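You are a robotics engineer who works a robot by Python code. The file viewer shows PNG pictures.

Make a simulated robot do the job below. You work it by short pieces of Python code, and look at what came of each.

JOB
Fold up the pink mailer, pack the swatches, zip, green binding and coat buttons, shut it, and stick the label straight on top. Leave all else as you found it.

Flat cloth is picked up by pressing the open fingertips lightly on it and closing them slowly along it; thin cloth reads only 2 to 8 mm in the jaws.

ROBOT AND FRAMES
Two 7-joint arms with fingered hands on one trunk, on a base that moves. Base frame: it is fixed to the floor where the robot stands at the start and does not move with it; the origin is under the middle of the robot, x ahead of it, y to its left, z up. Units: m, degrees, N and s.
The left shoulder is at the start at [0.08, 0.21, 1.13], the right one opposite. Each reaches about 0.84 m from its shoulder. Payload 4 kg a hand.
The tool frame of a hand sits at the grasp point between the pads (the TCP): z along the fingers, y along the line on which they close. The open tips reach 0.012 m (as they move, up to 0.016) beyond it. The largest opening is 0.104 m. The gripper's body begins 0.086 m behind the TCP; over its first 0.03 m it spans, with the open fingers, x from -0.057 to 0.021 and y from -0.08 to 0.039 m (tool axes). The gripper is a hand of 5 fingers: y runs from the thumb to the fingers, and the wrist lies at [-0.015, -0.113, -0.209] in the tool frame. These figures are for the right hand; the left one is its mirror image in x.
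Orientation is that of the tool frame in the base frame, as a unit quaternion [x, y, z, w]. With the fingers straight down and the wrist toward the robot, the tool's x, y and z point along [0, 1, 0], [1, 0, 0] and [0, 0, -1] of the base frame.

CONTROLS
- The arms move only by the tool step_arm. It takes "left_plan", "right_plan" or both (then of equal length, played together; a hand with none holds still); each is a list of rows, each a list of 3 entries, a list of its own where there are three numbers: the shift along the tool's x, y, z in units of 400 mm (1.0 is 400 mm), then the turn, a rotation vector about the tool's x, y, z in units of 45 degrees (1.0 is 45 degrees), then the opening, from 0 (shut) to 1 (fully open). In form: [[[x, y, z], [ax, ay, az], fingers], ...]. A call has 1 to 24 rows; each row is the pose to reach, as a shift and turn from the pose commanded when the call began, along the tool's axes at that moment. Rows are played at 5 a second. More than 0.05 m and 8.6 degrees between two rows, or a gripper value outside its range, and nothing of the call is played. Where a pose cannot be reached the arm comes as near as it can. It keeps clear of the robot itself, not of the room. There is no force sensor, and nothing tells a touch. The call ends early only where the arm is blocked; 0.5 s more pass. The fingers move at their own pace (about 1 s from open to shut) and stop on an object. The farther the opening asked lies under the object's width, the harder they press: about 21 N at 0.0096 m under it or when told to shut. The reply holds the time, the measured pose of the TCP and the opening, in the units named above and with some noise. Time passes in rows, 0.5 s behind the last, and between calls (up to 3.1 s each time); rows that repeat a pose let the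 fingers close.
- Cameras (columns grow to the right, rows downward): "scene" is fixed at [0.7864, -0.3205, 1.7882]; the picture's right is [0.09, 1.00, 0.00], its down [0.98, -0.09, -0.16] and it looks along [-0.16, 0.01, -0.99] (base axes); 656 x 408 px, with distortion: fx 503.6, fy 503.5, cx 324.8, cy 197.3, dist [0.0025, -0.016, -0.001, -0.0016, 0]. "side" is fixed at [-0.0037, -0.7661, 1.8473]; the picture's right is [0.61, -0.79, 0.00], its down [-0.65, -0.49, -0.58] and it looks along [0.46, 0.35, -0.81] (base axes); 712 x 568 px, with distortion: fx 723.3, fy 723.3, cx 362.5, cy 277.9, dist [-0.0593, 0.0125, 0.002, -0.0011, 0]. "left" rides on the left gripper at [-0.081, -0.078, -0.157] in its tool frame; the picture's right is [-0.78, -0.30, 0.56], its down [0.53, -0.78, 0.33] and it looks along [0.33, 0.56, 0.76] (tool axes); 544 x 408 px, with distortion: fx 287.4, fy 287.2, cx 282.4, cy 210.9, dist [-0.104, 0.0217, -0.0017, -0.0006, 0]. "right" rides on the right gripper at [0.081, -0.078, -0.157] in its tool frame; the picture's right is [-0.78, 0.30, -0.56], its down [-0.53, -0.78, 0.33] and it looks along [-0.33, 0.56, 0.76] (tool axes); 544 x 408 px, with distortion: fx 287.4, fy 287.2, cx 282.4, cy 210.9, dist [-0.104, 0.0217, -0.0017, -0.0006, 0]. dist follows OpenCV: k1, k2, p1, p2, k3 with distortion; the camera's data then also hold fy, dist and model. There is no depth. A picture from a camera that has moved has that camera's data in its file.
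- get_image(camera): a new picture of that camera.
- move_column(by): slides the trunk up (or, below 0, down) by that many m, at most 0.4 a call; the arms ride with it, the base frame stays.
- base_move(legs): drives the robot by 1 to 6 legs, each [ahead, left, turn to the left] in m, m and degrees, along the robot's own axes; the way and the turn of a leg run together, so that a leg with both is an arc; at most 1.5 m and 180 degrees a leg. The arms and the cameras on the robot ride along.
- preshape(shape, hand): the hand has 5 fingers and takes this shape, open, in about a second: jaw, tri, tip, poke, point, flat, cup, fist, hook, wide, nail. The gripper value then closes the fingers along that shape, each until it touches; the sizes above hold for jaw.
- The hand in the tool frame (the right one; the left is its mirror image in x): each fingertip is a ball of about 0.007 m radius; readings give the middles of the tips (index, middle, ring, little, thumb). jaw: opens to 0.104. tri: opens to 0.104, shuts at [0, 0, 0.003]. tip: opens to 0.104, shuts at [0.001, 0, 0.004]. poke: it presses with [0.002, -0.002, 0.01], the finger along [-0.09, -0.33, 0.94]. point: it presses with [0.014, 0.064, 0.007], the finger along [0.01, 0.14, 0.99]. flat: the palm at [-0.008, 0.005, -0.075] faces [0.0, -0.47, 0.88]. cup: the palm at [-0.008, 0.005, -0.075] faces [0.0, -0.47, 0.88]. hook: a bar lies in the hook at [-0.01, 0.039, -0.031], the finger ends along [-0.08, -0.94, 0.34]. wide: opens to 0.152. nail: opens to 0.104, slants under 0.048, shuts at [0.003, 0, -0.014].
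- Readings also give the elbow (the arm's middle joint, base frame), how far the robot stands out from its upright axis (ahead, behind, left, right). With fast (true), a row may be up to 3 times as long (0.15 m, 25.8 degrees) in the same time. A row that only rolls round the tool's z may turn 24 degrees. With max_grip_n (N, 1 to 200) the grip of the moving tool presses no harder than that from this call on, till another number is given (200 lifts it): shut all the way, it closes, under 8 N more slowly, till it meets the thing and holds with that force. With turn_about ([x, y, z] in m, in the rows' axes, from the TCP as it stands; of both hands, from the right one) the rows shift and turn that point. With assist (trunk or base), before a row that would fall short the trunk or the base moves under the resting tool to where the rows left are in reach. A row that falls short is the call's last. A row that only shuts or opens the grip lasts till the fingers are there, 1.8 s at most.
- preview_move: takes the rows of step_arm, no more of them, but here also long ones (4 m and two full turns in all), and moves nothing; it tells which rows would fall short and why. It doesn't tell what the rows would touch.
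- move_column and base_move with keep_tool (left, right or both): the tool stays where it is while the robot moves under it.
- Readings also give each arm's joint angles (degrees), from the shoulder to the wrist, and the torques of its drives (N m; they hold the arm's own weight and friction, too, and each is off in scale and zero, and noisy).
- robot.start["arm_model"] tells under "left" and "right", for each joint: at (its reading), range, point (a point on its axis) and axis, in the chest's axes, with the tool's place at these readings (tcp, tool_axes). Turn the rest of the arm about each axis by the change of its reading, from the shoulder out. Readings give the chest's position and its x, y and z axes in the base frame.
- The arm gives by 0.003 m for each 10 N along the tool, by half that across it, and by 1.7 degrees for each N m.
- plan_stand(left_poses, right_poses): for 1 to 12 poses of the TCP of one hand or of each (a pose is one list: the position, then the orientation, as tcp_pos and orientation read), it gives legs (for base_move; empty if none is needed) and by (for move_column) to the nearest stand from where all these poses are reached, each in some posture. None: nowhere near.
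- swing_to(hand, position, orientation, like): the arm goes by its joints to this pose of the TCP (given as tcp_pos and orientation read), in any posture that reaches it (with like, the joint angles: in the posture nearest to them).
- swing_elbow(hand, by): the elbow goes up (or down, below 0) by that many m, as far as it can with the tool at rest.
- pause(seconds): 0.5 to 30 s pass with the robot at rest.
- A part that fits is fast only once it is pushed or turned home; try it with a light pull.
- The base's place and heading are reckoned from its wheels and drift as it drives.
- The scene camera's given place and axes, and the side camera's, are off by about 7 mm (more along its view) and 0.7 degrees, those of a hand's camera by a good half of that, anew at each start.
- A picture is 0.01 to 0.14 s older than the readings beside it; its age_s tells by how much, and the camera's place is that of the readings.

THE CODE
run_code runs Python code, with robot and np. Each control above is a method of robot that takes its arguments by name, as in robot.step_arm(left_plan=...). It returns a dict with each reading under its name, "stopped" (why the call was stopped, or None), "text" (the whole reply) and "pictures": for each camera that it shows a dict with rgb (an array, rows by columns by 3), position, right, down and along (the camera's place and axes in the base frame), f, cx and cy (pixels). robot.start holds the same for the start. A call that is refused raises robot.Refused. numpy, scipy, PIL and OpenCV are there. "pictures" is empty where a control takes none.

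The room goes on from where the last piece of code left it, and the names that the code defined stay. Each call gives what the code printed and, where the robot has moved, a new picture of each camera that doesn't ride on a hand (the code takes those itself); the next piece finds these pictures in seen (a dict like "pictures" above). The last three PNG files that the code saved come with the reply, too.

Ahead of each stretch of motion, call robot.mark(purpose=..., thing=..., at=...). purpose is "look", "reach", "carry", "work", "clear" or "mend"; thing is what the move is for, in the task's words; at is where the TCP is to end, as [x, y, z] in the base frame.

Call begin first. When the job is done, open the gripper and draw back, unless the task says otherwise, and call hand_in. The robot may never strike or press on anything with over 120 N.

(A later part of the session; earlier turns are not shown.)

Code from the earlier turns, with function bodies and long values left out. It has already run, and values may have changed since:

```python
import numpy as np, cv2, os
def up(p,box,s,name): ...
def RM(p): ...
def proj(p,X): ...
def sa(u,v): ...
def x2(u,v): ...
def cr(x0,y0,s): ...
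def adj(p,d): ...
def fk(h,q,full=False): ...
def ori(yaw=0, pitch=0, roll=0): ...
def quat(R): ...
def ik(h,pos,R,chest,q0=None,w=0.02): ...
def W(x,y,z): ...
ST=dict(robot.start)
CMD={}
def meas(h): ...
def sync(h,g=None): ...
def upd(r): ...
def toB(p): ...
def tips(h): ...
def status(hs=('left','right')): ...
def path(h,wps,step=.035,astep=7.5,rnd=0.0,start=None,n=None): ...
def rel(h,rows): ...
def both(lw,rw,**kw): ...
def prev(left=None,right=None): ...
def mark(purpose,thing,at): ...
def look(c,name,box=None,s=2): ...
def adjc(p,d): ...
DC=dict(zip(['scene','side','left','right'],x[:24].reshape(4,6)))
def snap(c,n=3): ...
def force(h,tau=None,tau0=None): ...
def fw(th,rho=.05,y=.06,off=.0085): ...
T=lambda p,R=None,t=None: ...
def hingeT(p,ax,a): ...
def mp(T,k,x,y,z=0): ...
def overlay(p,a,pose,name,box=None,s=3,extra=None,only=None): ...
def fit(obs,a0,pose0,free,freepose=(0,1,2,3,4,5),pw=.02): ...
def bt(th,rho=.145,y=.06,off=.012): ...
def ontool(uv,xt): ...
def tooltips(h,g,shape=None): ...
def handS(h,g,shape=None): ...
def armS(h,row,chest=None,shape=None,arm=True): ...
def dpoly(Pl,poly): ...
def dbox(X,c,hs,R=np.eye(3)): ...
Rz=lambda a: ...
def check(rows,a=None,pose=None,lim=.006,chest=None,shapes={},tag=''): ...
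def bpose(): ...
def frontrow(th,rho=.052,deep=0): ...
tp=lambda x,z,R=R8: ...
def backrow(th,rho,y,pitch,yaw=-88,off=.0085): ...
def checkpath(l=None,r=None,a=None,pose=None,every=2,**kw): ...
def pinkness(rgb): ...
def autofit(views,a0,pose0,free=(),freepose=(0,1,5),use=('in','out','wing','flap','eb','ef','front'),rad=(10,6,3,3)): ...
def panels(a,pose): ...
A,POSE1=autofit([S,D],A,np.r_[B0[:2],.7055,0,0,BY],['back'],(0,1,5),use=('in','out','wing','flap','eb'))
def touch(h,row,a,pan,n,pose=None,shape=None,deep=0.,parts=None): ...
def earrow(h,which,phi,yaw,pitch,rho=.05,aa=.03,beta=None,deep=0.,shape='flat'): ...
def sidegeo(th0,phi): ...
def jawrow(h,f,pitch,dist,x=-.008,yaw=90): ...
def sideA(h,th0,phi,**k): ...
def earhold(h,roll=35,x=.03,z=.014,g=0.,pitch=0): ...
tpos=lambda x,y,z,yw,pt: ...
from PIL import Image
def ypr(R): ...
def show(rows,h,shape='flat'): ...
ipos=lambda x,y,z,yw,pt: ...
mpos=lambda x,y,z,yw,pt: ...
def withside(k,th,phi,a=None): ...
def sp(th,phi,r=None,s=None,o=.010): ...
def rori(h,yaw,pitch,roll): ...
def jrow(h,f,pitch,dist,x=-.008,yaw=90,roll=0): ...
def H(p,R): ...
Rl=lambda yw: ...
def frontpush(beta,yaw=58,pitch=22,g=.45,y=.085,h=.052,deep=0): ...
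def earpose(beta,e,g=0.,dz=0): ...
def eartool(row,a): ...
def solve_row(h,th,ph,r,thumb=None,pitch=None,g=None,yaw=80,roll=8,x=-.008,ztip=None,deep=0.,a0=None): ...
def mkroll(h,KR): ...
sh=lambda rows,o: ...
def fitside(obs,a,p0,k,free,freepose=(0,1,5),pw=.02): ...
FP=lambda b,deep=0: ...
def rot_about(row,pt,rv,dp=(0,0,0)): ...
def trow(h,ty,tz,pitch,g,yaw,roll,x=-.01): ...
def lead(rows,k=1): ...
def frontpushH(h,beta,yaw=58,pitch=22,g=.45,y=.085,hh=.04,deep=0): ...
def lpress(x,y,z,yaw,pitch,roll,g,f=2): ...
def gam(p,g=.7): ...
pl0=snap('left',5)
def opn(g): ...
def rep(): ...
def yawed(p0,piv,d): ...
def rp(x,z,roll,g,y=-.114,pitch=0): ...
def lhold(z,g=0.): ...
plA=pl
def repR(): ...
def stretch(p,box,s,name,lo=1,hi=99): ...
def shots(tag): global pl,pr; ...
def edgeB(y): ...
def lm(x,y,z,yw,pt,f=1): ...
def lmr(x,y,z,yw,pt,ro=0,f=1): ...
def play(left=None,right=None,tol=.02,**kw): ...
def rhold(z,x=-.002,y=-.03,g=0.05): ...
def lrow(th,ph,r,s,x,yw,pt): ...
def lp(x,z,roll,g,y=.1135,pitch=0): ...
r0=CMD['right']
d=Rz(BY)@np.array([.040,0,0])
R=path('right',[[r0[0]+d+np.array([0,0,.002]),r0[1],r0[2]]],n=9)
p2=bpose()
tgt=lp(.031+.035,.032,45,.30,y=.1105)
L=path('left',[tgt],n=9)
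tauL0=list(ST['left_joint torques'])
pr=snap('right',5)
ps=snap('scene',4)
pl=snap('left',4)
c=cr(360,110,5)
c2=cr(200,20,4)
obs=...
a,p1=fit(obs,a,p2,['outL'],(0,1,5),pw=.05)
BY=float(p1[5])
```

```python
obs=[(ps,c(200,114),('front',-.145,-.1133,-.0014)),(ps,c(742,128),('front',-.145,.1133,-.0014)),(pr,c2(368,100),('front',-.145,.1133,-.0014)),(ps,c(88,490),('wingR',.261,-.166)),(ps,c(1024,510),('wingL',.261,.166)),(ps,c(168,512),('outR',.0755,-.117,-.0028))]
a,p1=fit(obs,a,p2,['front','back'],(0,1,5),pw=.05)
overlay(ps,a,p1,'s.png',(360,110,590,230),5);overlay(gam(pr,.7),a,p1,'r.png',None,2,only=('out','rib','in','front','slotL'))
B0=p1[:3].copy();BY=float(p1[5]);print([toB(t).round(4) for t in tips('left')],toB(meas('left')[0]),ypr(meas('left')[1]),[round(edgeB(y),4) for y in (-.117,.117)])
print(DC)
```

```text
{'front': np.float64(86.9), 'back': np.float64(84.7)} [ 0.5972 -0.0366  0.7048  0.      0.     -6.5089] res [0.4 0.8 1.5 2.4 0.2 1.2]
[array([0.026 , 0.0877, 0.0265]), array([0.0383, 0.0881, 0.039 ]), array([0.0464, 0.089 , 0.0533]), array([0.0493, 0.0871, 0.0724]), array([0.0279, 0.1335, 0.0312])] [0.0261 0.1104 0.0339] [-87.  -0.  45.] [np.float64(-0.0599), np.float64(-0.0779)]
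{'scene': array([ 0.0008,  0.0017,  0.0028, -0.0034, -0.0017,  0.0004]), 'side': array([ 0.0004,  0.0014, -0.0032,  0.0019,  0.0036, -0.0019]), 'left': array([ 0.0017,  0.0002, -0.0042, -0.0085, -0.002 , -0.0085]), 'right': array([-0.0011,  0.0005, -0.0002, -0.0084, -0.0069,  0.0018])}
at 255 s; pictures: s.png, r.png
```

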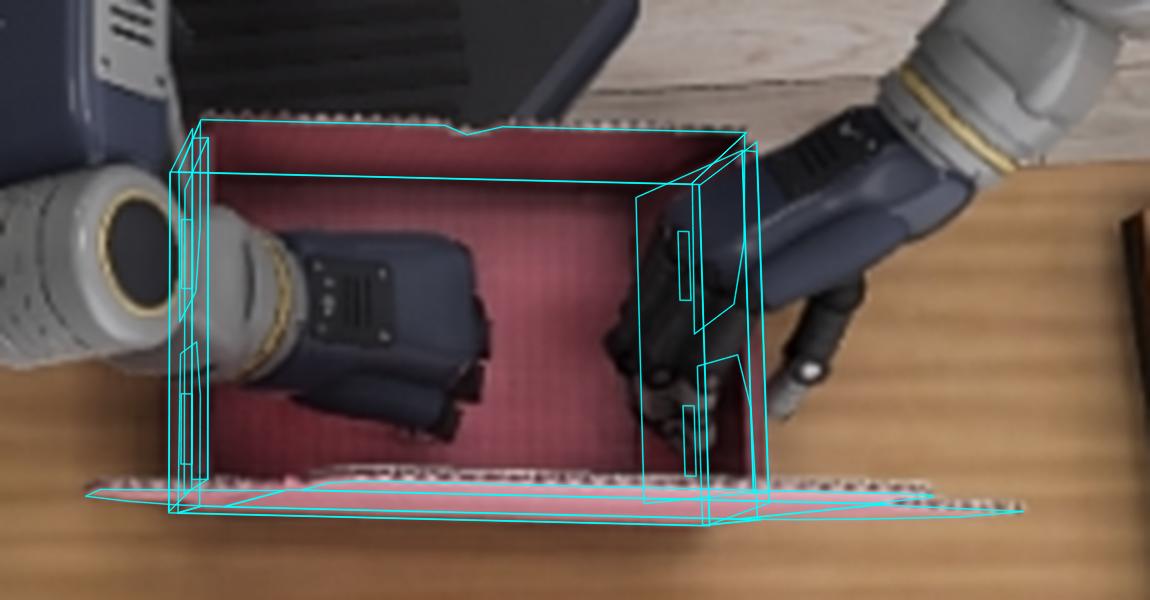

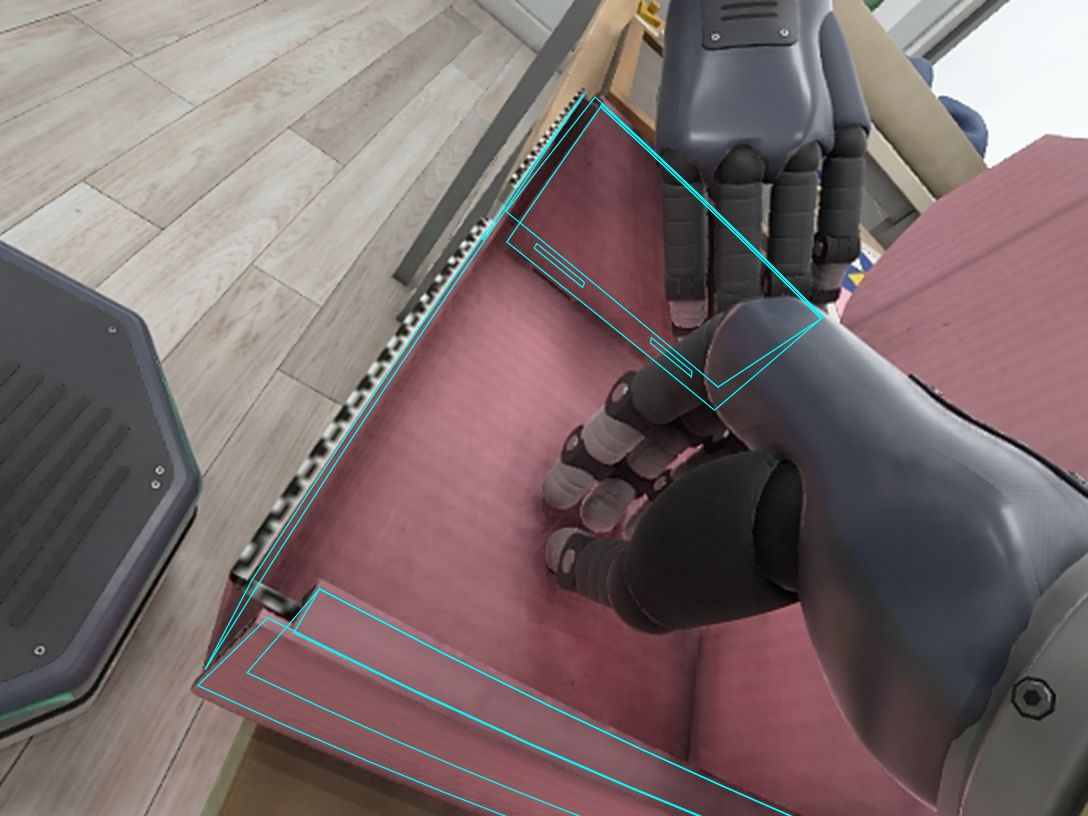

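```python
A.update(a)
def repL():
    p,R=meas('left');print('t',ST['t'],'F',force('left',tau0=tauL0).round(1),'TCP',toB(p).round(4),'err',((p-CMD['left'][0])*1000).round(1),'w',ST['left_grip_width'],'\n L',[toB(t).round(4) for t in tips('left')[[0,1,2,4]]])
def shotsL(tag):
    global pr,pl
    repL(); pr=snap('right',6); pl=snap('left',6)
    stretch(pr,(245,100,320,175),8,'r.png',.2,97);stretch(pl,(135,110,235,210),6,'l.png')
    a_,b_=Image.open('r.png'),Image.open('l.png');im=Image.new('RGB',(a_.width+b_.width,a_.height));im.paste(a_,(0,0));im.paste(b_,(a_.width,0));im.save(tag+'.png')
L=[lp(.028,.029,45,.26,y=.111),lp(.029,.026,45,.21,y=.112),lp(.030,.024,45,.16,y=.1125),lp(.030,.023,45,.11,y=.113),lp(.030,.023,45,0.,y=.113)]
mark('work','pink mailer: press the left inner wall into its slots',lp(.031,.02,52,0)[0])
play(L,max_grip_n=14); tauL0=list(ST['left_joint torques']); shotsL('a1')
```

```text
t 256.6 F [0. 0. 0.] TCP [0.0289 0.1098 0.0283] err [-1.4 -3.   5.3] w 0.0269 
 L [array([0.0268, 0.0889, 0.0219]), array([0.0386, 0.0904, 0.0347]), array([0.0476, 0.092 , 0.0474]), array([0.0284, 0.1213, 0.0282])]
at 257 s; pictures: scene, side, r.png, l.png, a1.png
```

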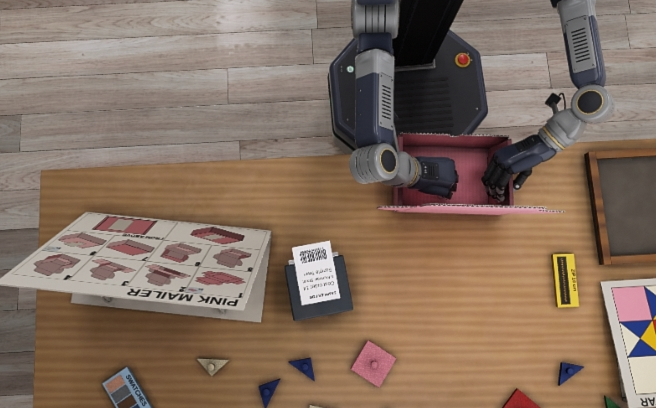

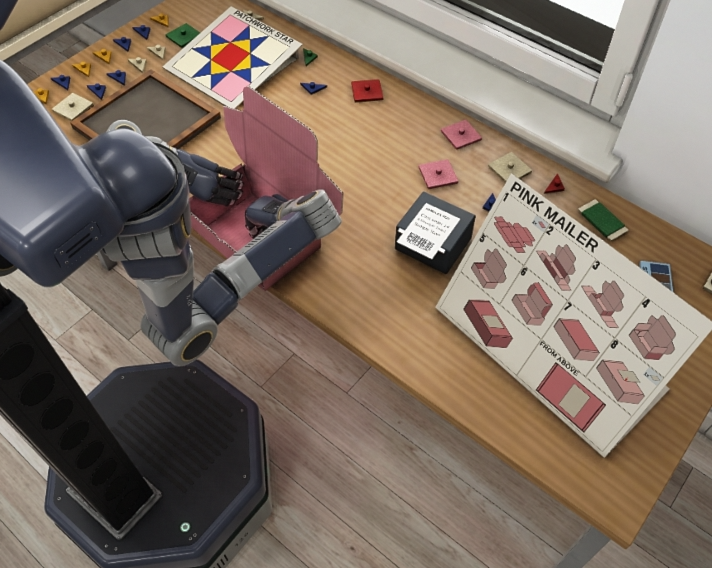

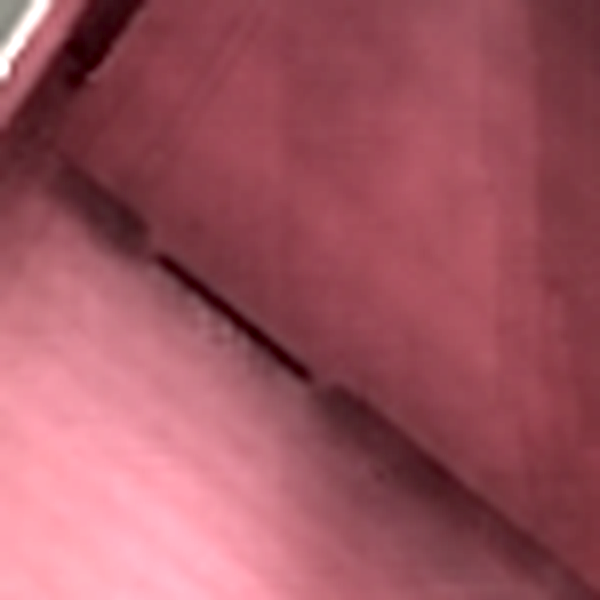

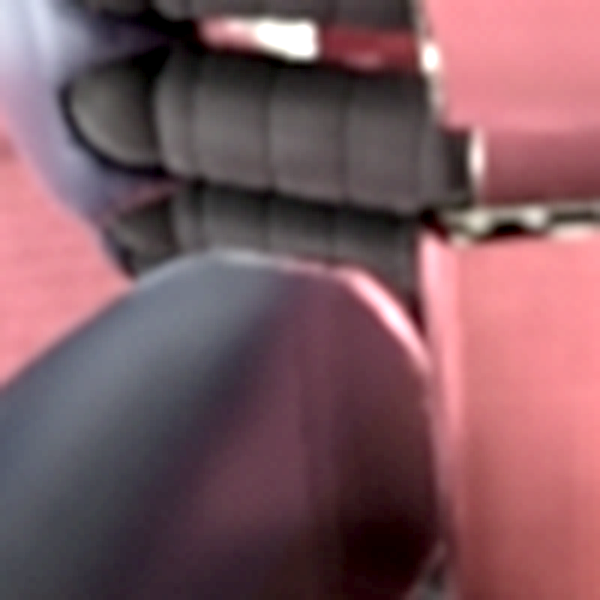

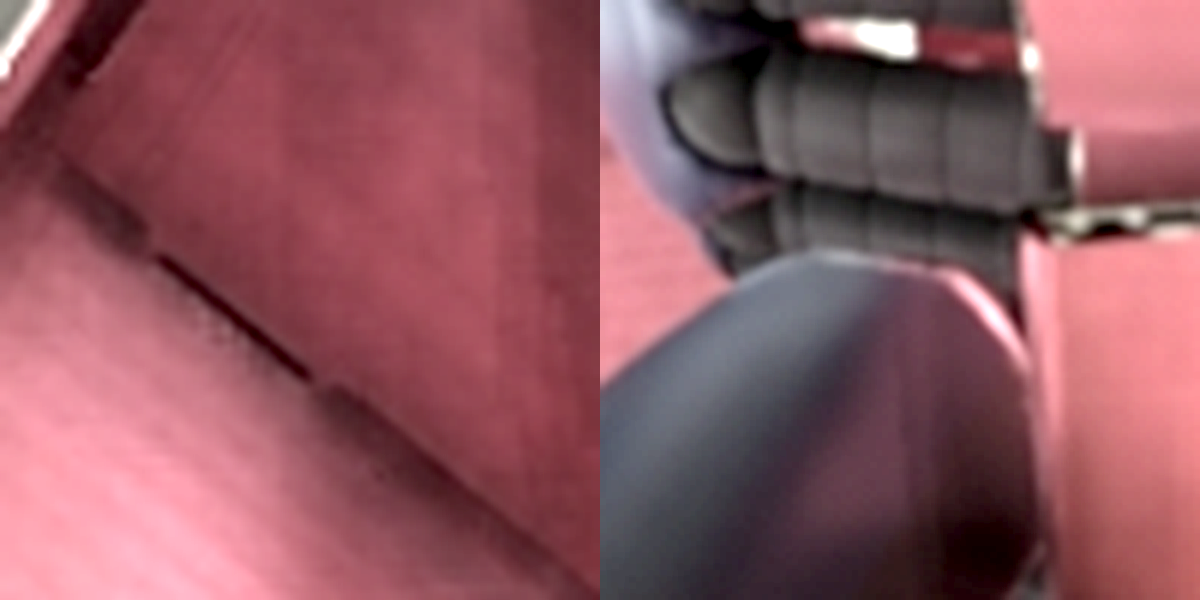

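```python
L=[lp(.030,z,45,0.,y=.113) for z in (.027,.031,.034)]
play(L,max_grip_n=18); shotsL('a1')
```

```text
t 257.8 F [ -2.1   2.9 -14.6] TCP [0.0302 0.1112 0.031 ] err [-0.  -1.8 -3. ] w 0.0214 
 L [array([0.029 , 0.0935, 0.023 ]), array([0.0397, 0.094 , 0.036 ]), array([0.0497, 0.0952, 0.0499]), array([0.0292, 0.121 , 0.0284])]
at 259 s; pictures: scene, side, r.png, l.png, a1.png
```

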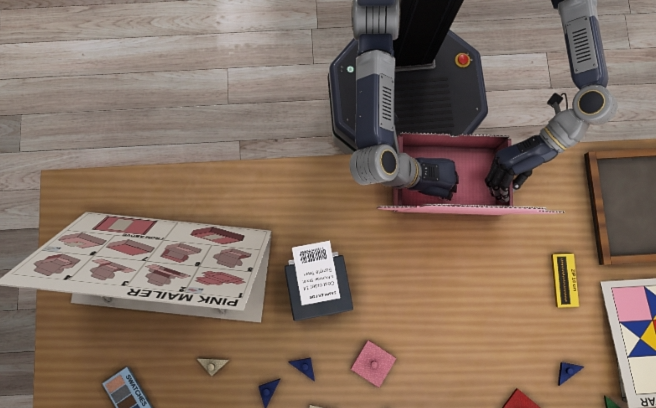

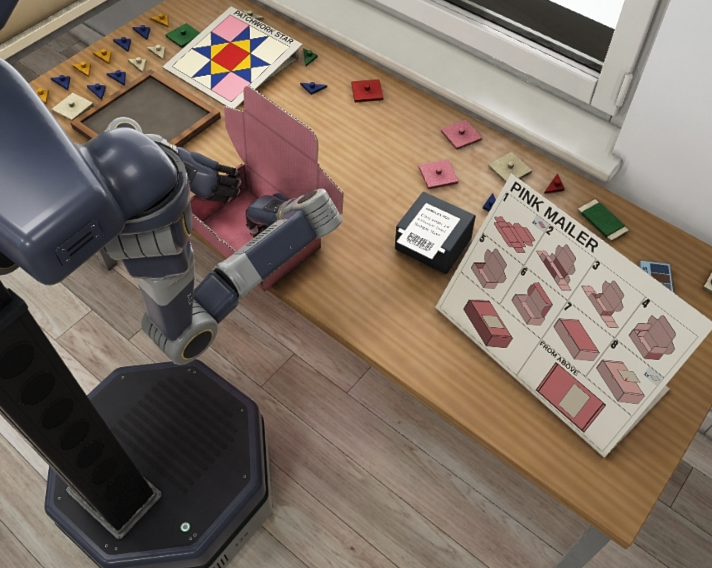

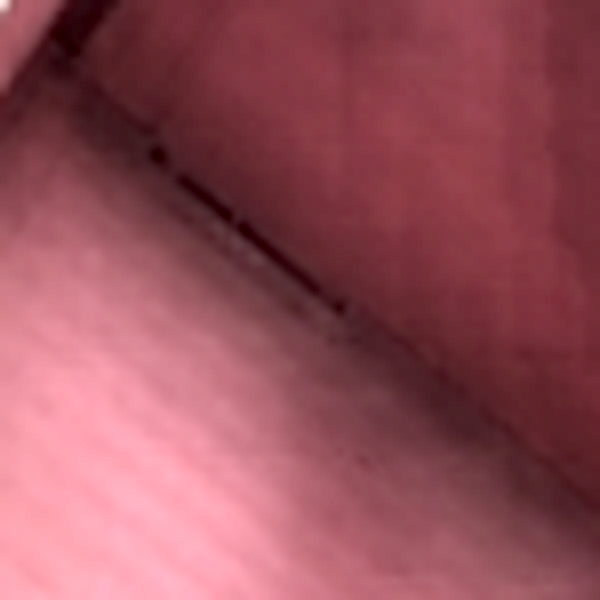

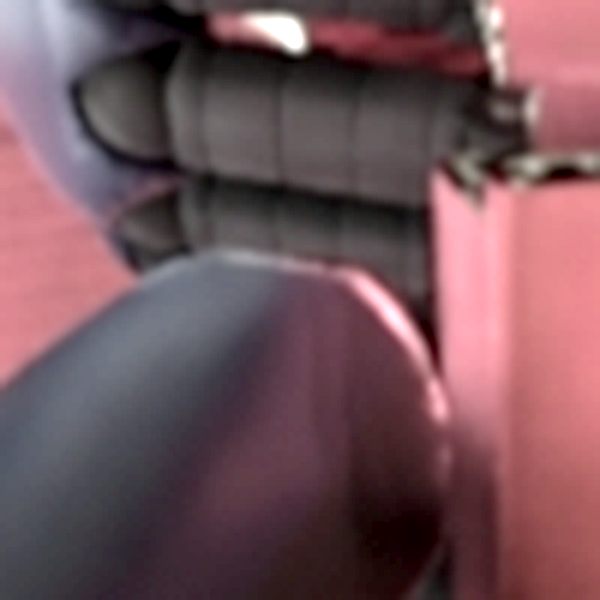

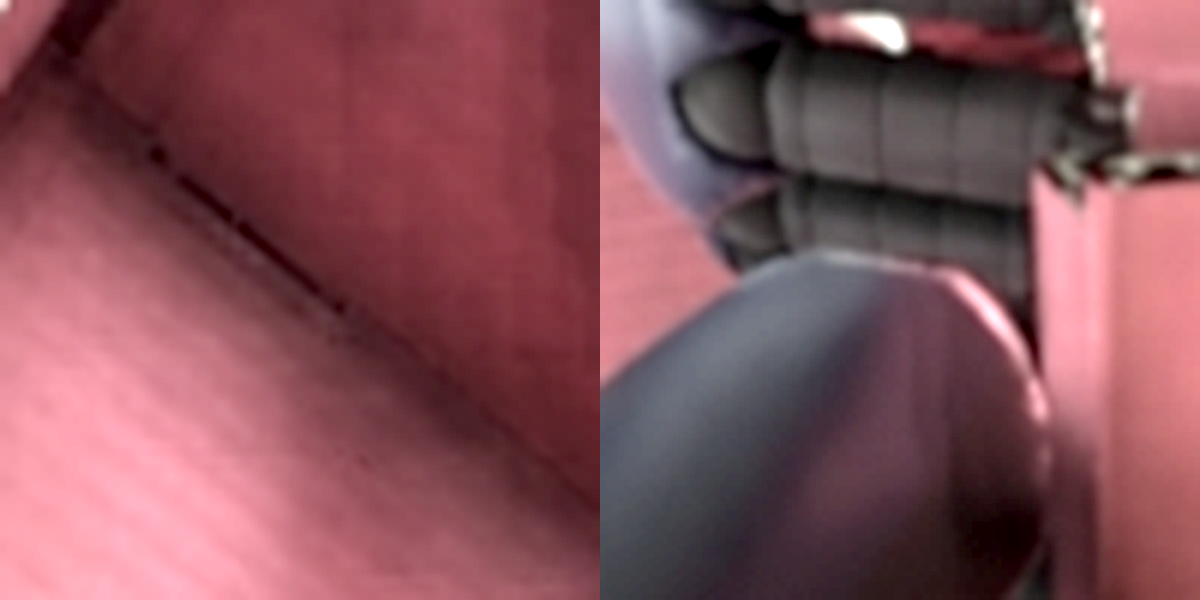

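```python
pr=snap('right',6); pl=snap('left',6); ps=snap('scene',5)
a=dict(A);a.update(outL=90,ribL=45,inL=130)
overlay(gam(pr,.6),a,bpose(),'r.png',(220,20,400,200),5,only=('outL','ribL','inL','front','slotL','base'))
up(gam(pl,.7),(170,80,420,260),4,'l.png'); overlay(ps,a,bpose(),'s.png',(360,110,590,230),5,only=('out','front','back','base'))
```

```text
at 259 s; pictures: r.png, l.png, s.png
```

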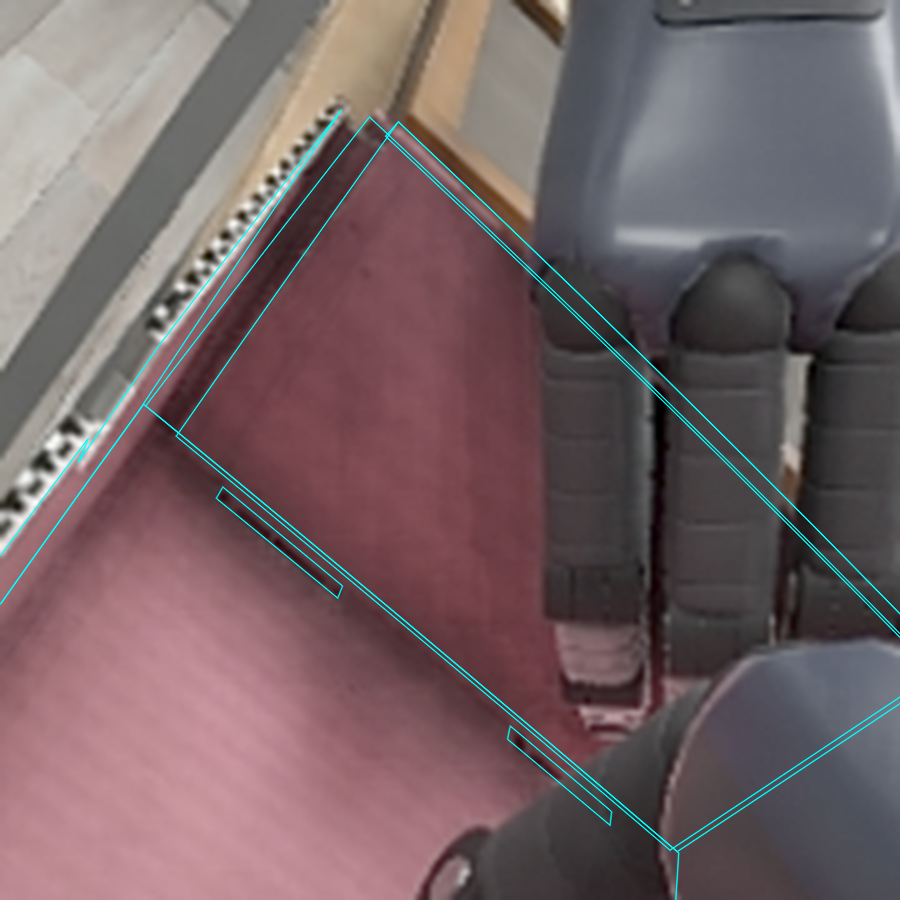

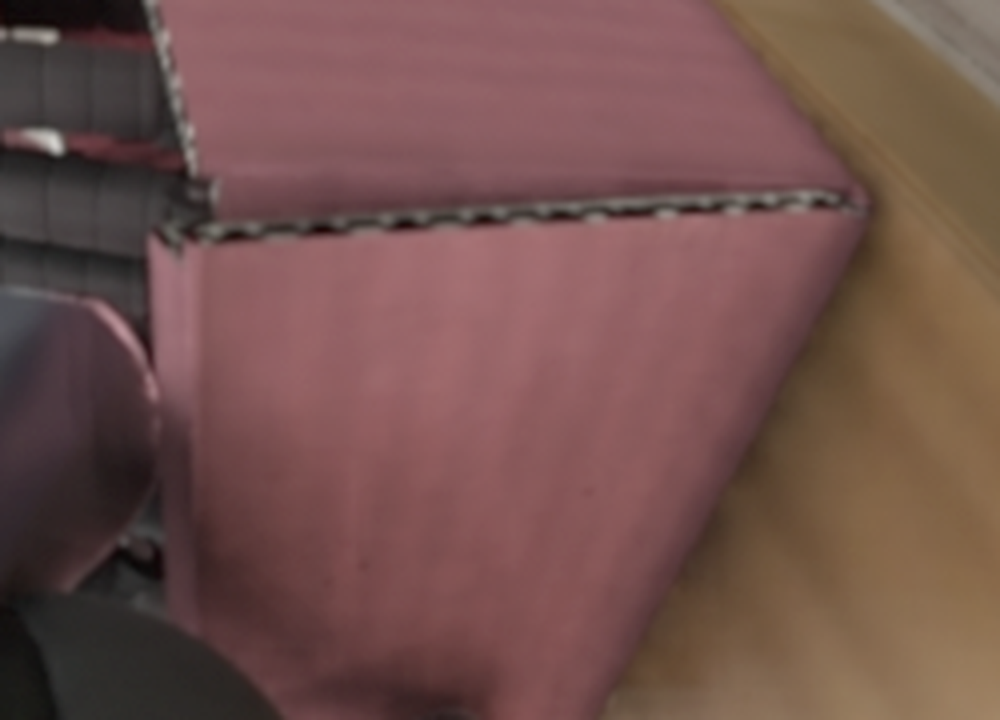

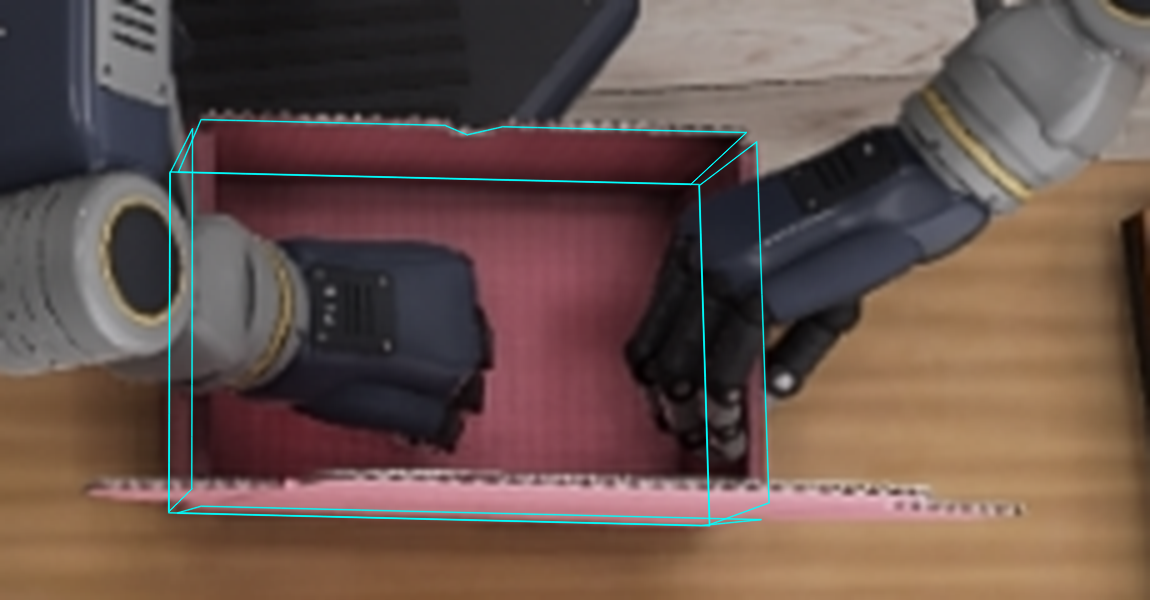

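```python
L=[lp(.030,.031,47,0.,y=.1125),lp(.030,.029,50,0.,y=.1125),lp(.0305,.029,53,0.,y=.1125)]
play(L,max_grip_n=30); shotsL('a1')
```

```text
t 259.6 F [-0.1  5.6 -7.5] TCP [0.0286 0.1134 0.0293] err [-1.8  1.1  0.3] w 0.0114 
 L [array([0.0289, 0.103 , 0.0224]), array([0.0387, 0.1017, 0.0361]), array([0.0448, 0.1016, 0.0505]), array([0.0287, 0.1198, 0.0288])]
at 260 s; pictures: scene, side, r.png, l.png, a1.png
```

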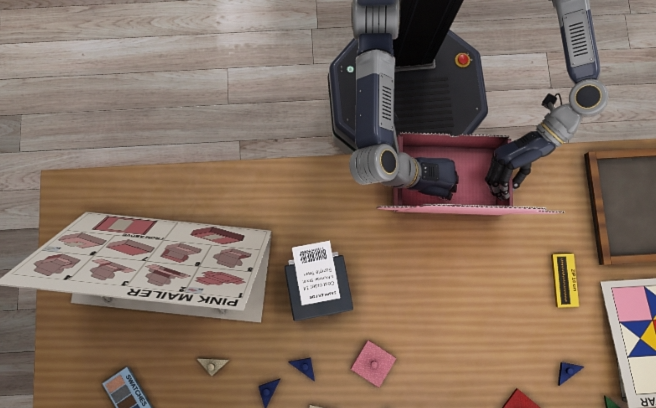

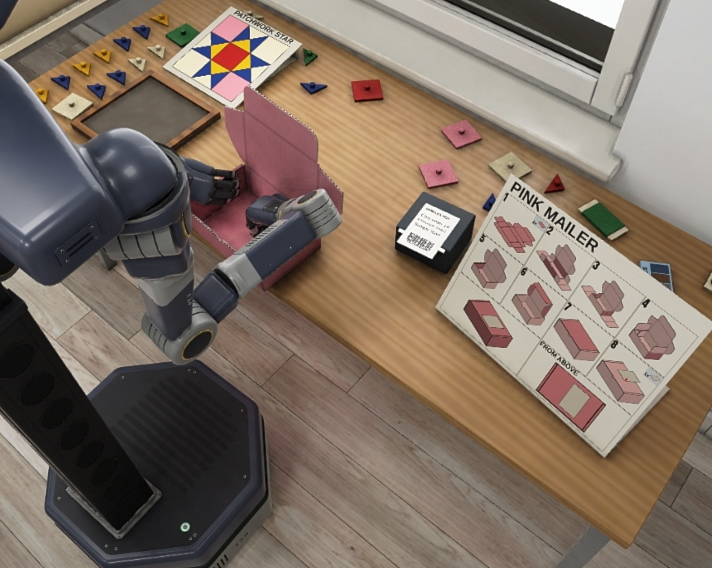

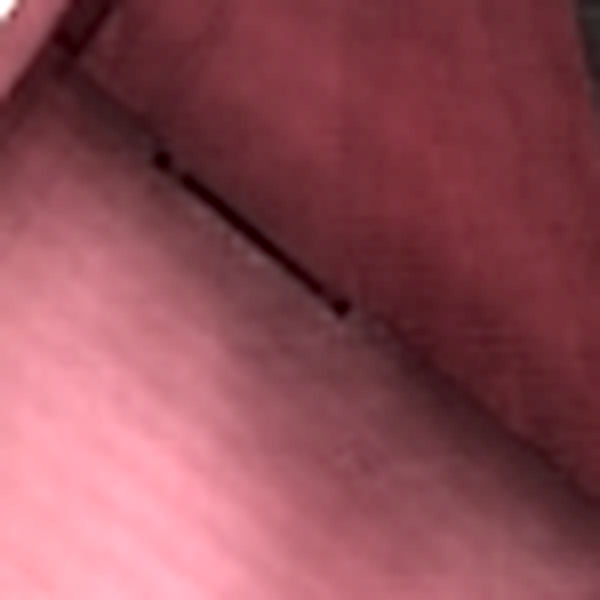

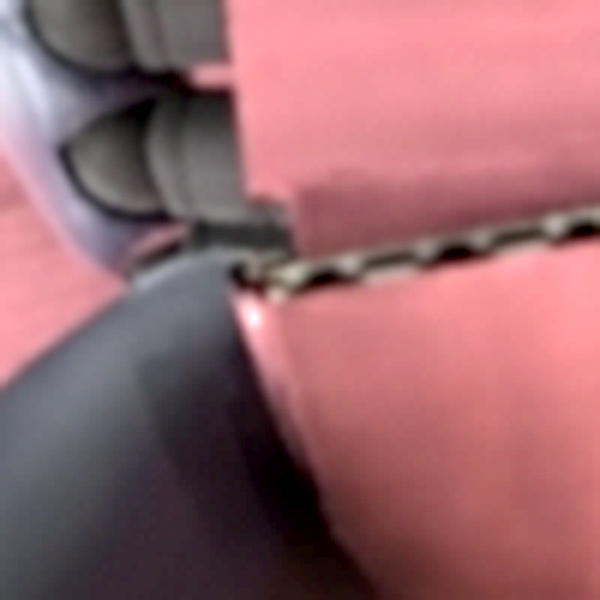

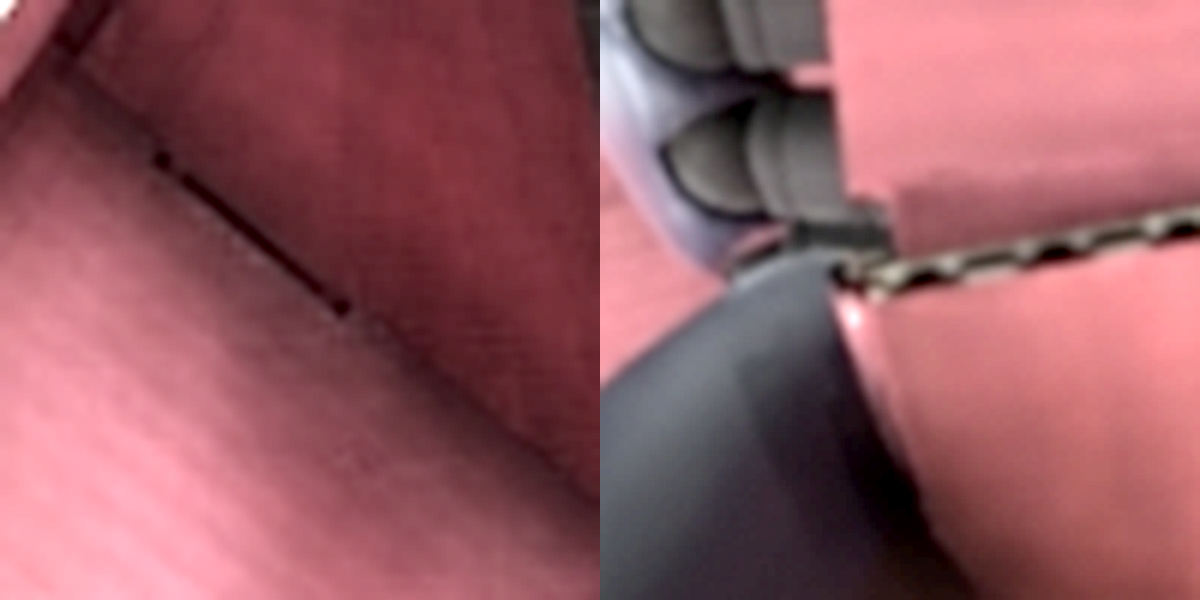

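```python
L=[lp(.0305,.026,54.5,0.,y=.1125),lp(.0305,.022,55,0.,y=.113),lp(.0305,.018,55,0.,y=.1135),lp(.0305,.014,55,0.,y=.114)]
play(L,max_grip_n=14); shotsL('a1')
play([lp(.0305,z,55,.22,y=.1135) for z in (.014,.014,.015)],max_grip_n=200); shotsL('a2')
for n in ('a1','a2'): Image.open(n+'.png').save(n+'_.png')
```

```text
t 260.6 F [-0.8  1.  22.7] TCP [0.0291 0.1119 0.0269] err [-1.6 -1.9 12.9] w 0.0122 
 L [array([0.0282, 0.0995, 0.0216]), array([0.0396, 0.0995, 0.0331]), array([0.0455, 0.0994, 0.0495]), array([0.0304, 0.1204, 0.0274])]
t 262.3 F [ 1.8  0.3 15.6] TCP [0.0287 0.1137 0.0264] err [-1.8  0.4 11.4] w 0.0236 
 L [array([0.0289, 0.0951, 0.0188]), array([0.0389, 0.0942, 0.0318]), array([0.0464, 0.0954, 0.0476]), array([0.0305, 0.1328, 0.0243])]
at 262 s; pictures: scene, side, a2.png, a1_.png, a2_.png
```

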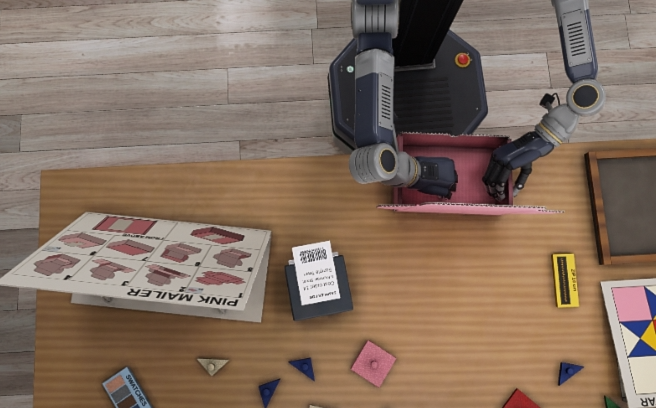

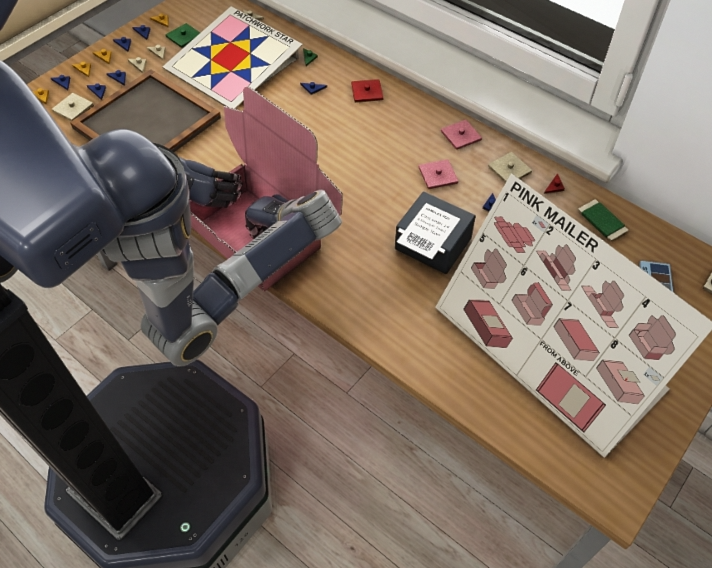

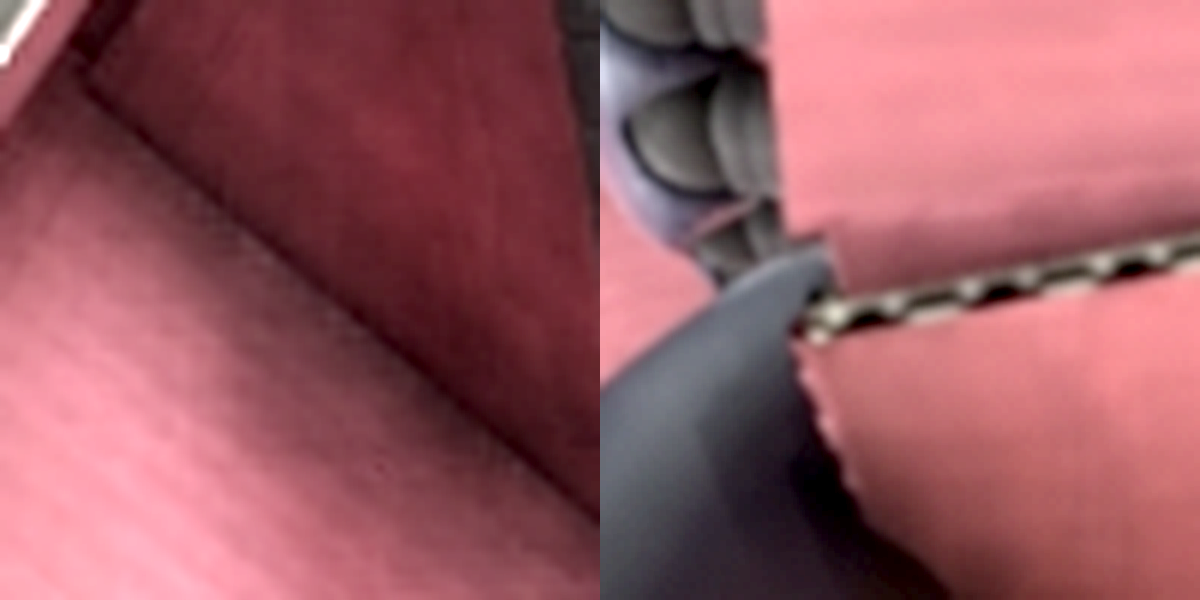

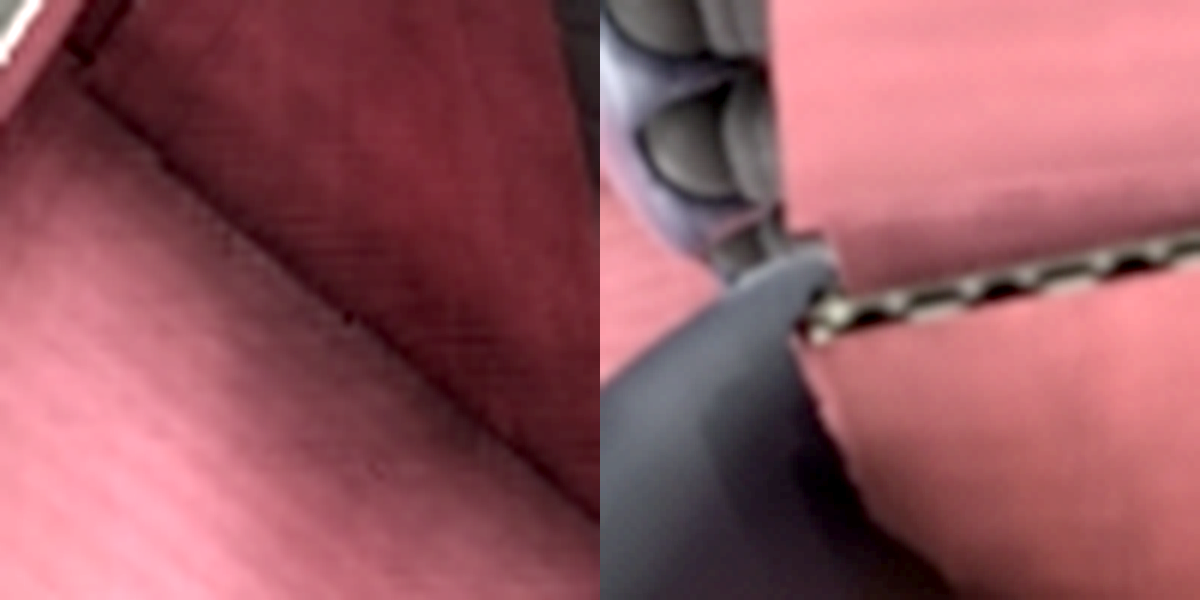

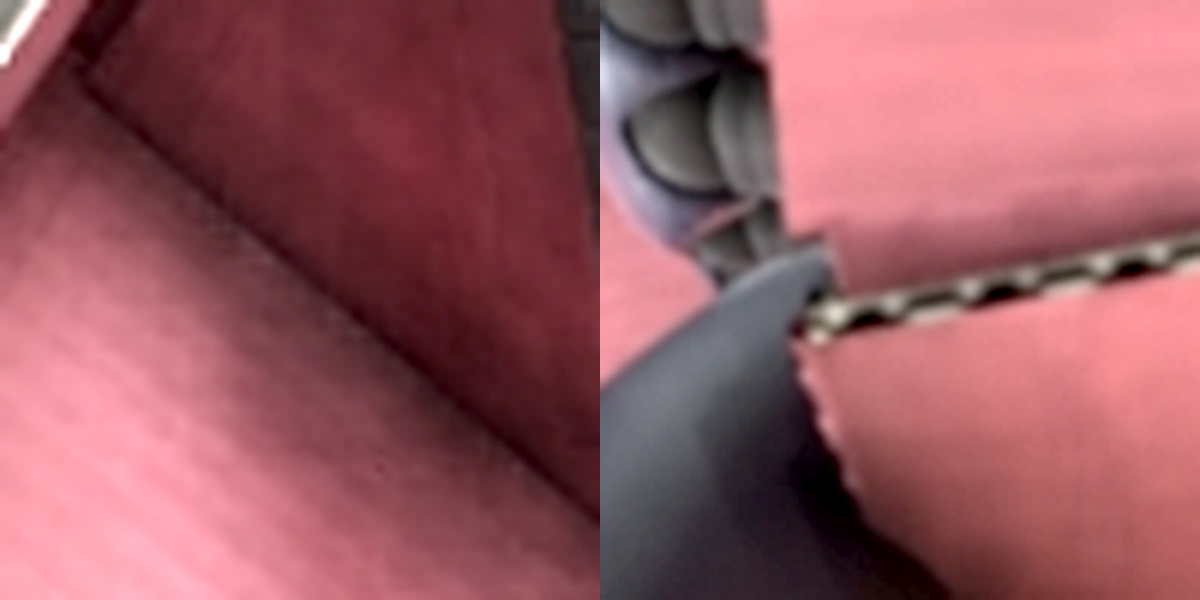

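```python
mark('work','pink mailer: check that the left tabs hold',lp(.03,.04,50,.3)[0])
play([lp(.0305,z,r,g,y=.1135) for z,r,g in ((.019,55,.22),(.024,55,.24),(.029,54,.27),(.034,52,.3),(.038,50,.3))]); shotsL('a1')
Image.open('a1.png').save('a1_.png'); up(gam(pr,.7),(0,0,544,408),2,'r.png')
ps=snap('scene',5); up(gam(ps,.8),(360,110,590,230),5,'s.png')
```

```text
t 264.6 F [  7.    4.8 -12.5] TCP [0.0313 0.1123 0.0368] err [ 0.6 -1.3 -1.2] w 0.032 
 L [array([0.0305, 0.0893, 0.0299]), array([0.0419, 0.0892, 0.0429]), array([0.0494, 0.0893, 0.0574]), array([0.0333, 0.1358, 0.0346])]
at 265 s; pictures: scene, side, a1_.png, r.png, s.png
```

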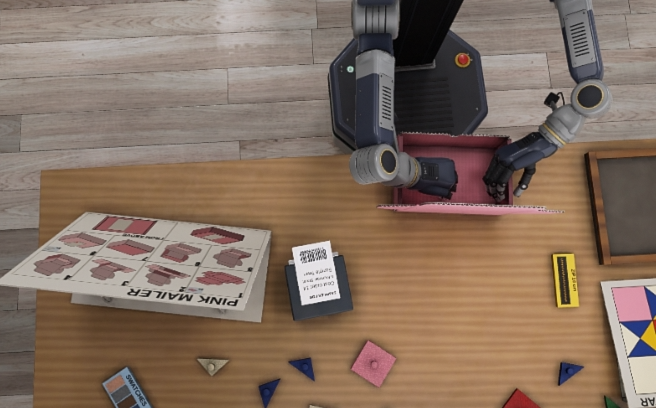

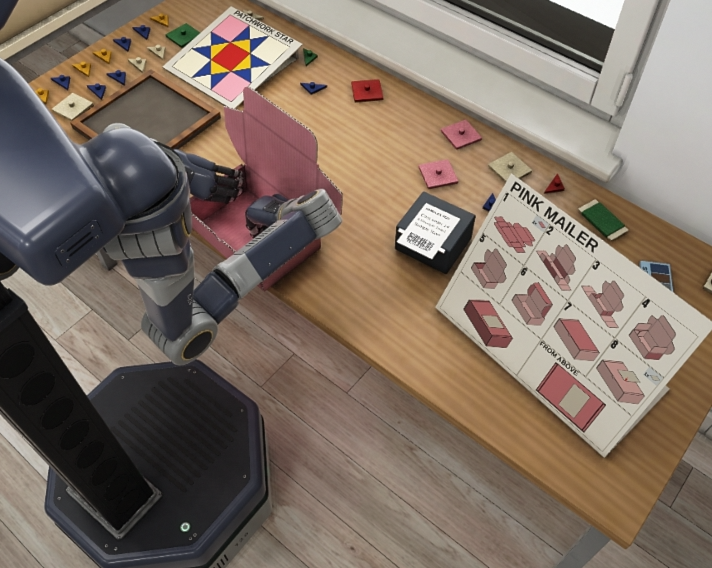

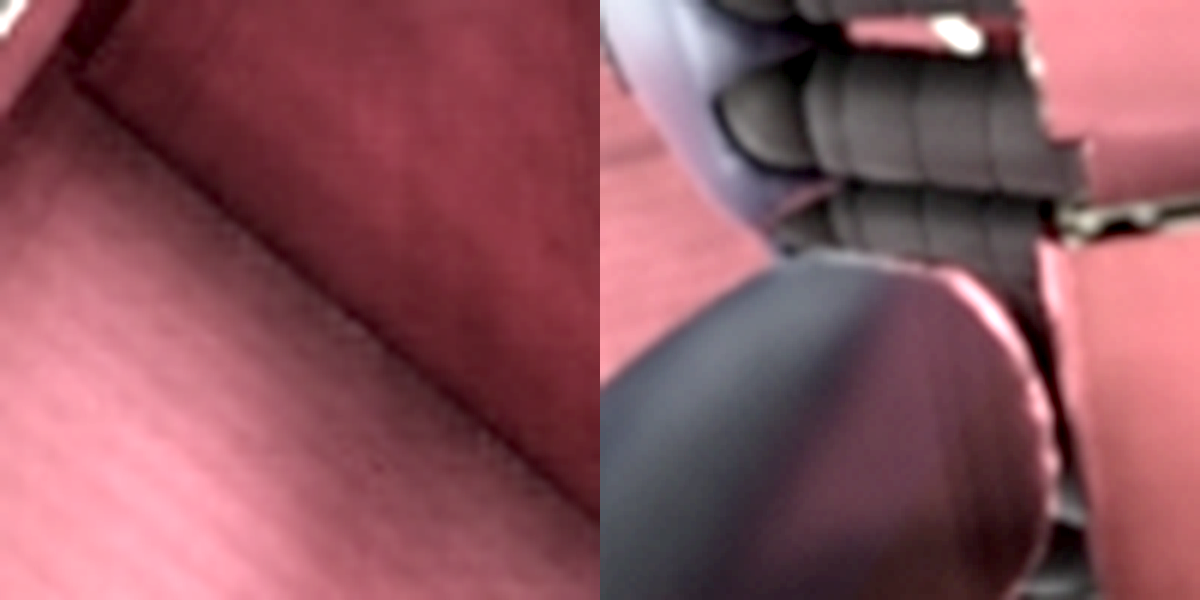

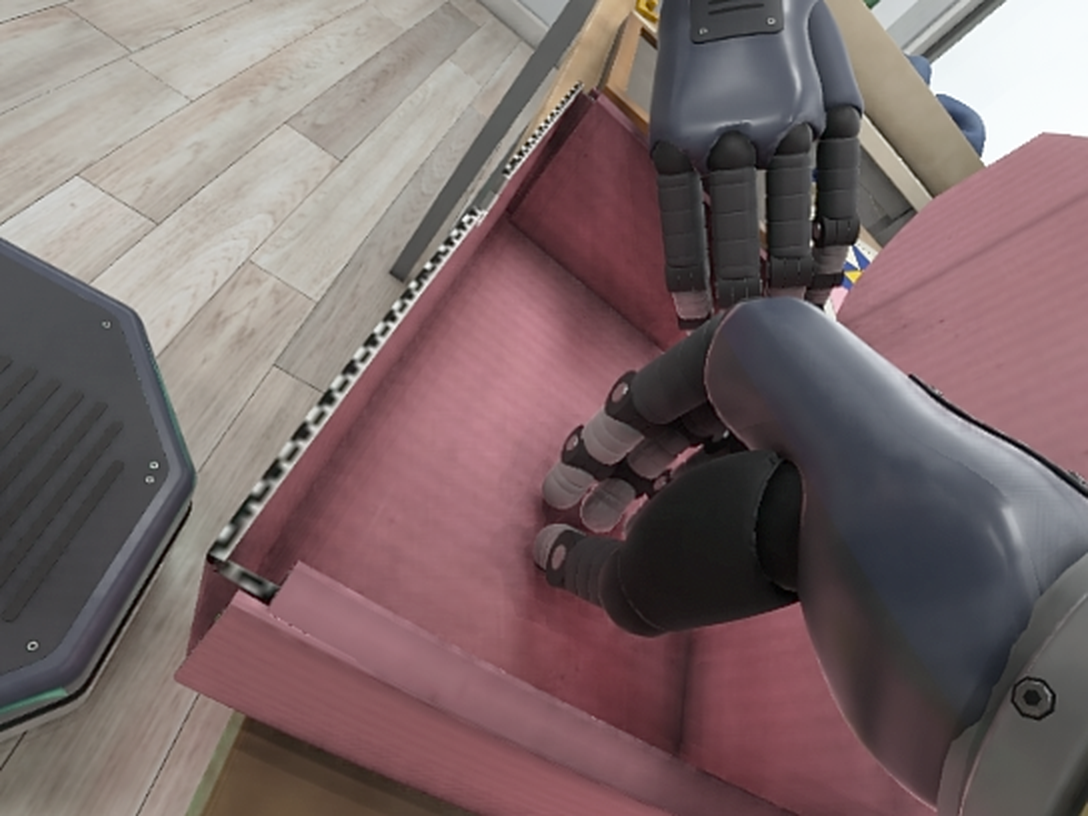

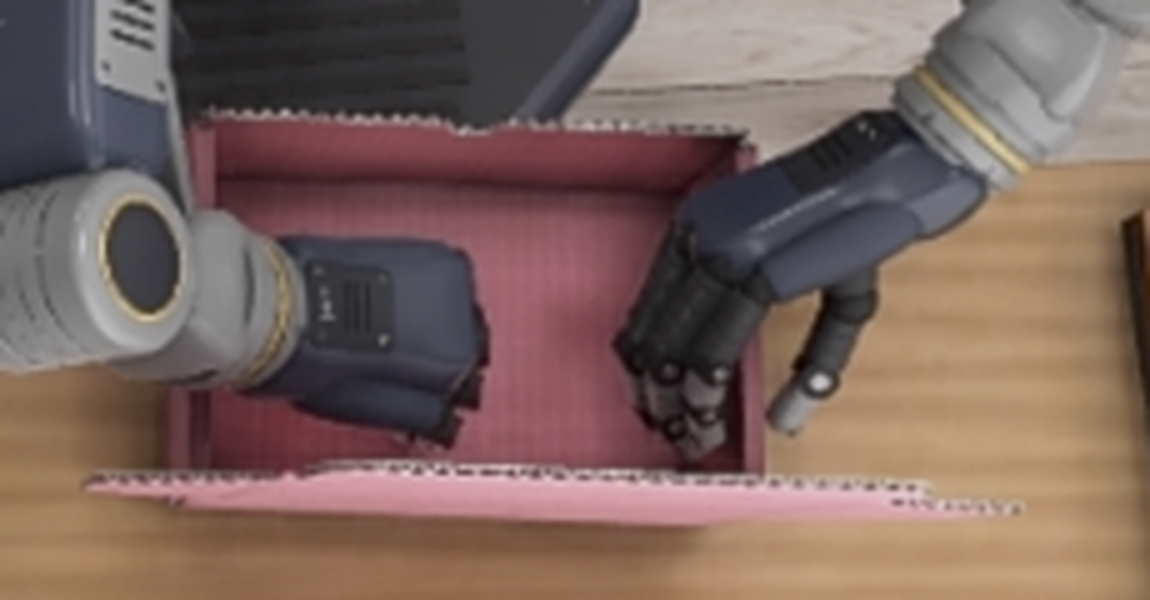

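```python
A.update(outL=90,ribL=85,inL=95,efL=90,ebL=90,front=86,back=87)
def grid(p,name,z=0.,s=2,xs=np.arange(-.5,1.6,.25),ys=np.arange(-3,0,.25)):
    h,w=p['rgb'].shape[:2]; im=np.array(Image.fromarray(p['rgb']).resize((w*s,h*s),Image.LANCZOS))
    for x in xs:
        for y in ys:
            X=np.array([[x,y,z]]);c_=(X-p['position'])@RM(p)
            if c_[0,2]<.05 or np.hypot(*c_[0,:2])>1.5*c_[0,2]: continue
            u=(proj(p,X)[0]+.5)*s
            cv2.circle(im,(int(u[0]),int(u[1])),2,(255,255,0),-1)
            if abs(x*2-round(x*2))<1e-6 and abs(y*2-round(y*2))<1e-6: cv2.putText(im,f'{x:g},{y:g}',(int(u[0])+3,int(u[1])),0,.45,(0,0,255),1,cv2.LINE_AA)
    Image.fromarray(im).save(name)
grid(pl0,'a.png'); grid(plA,'b.png'); pd=snap('side',4); grid(pd,'c.png',s=2)
```

```text
at 265 s; pictures: a.png, b.png, c.png
```

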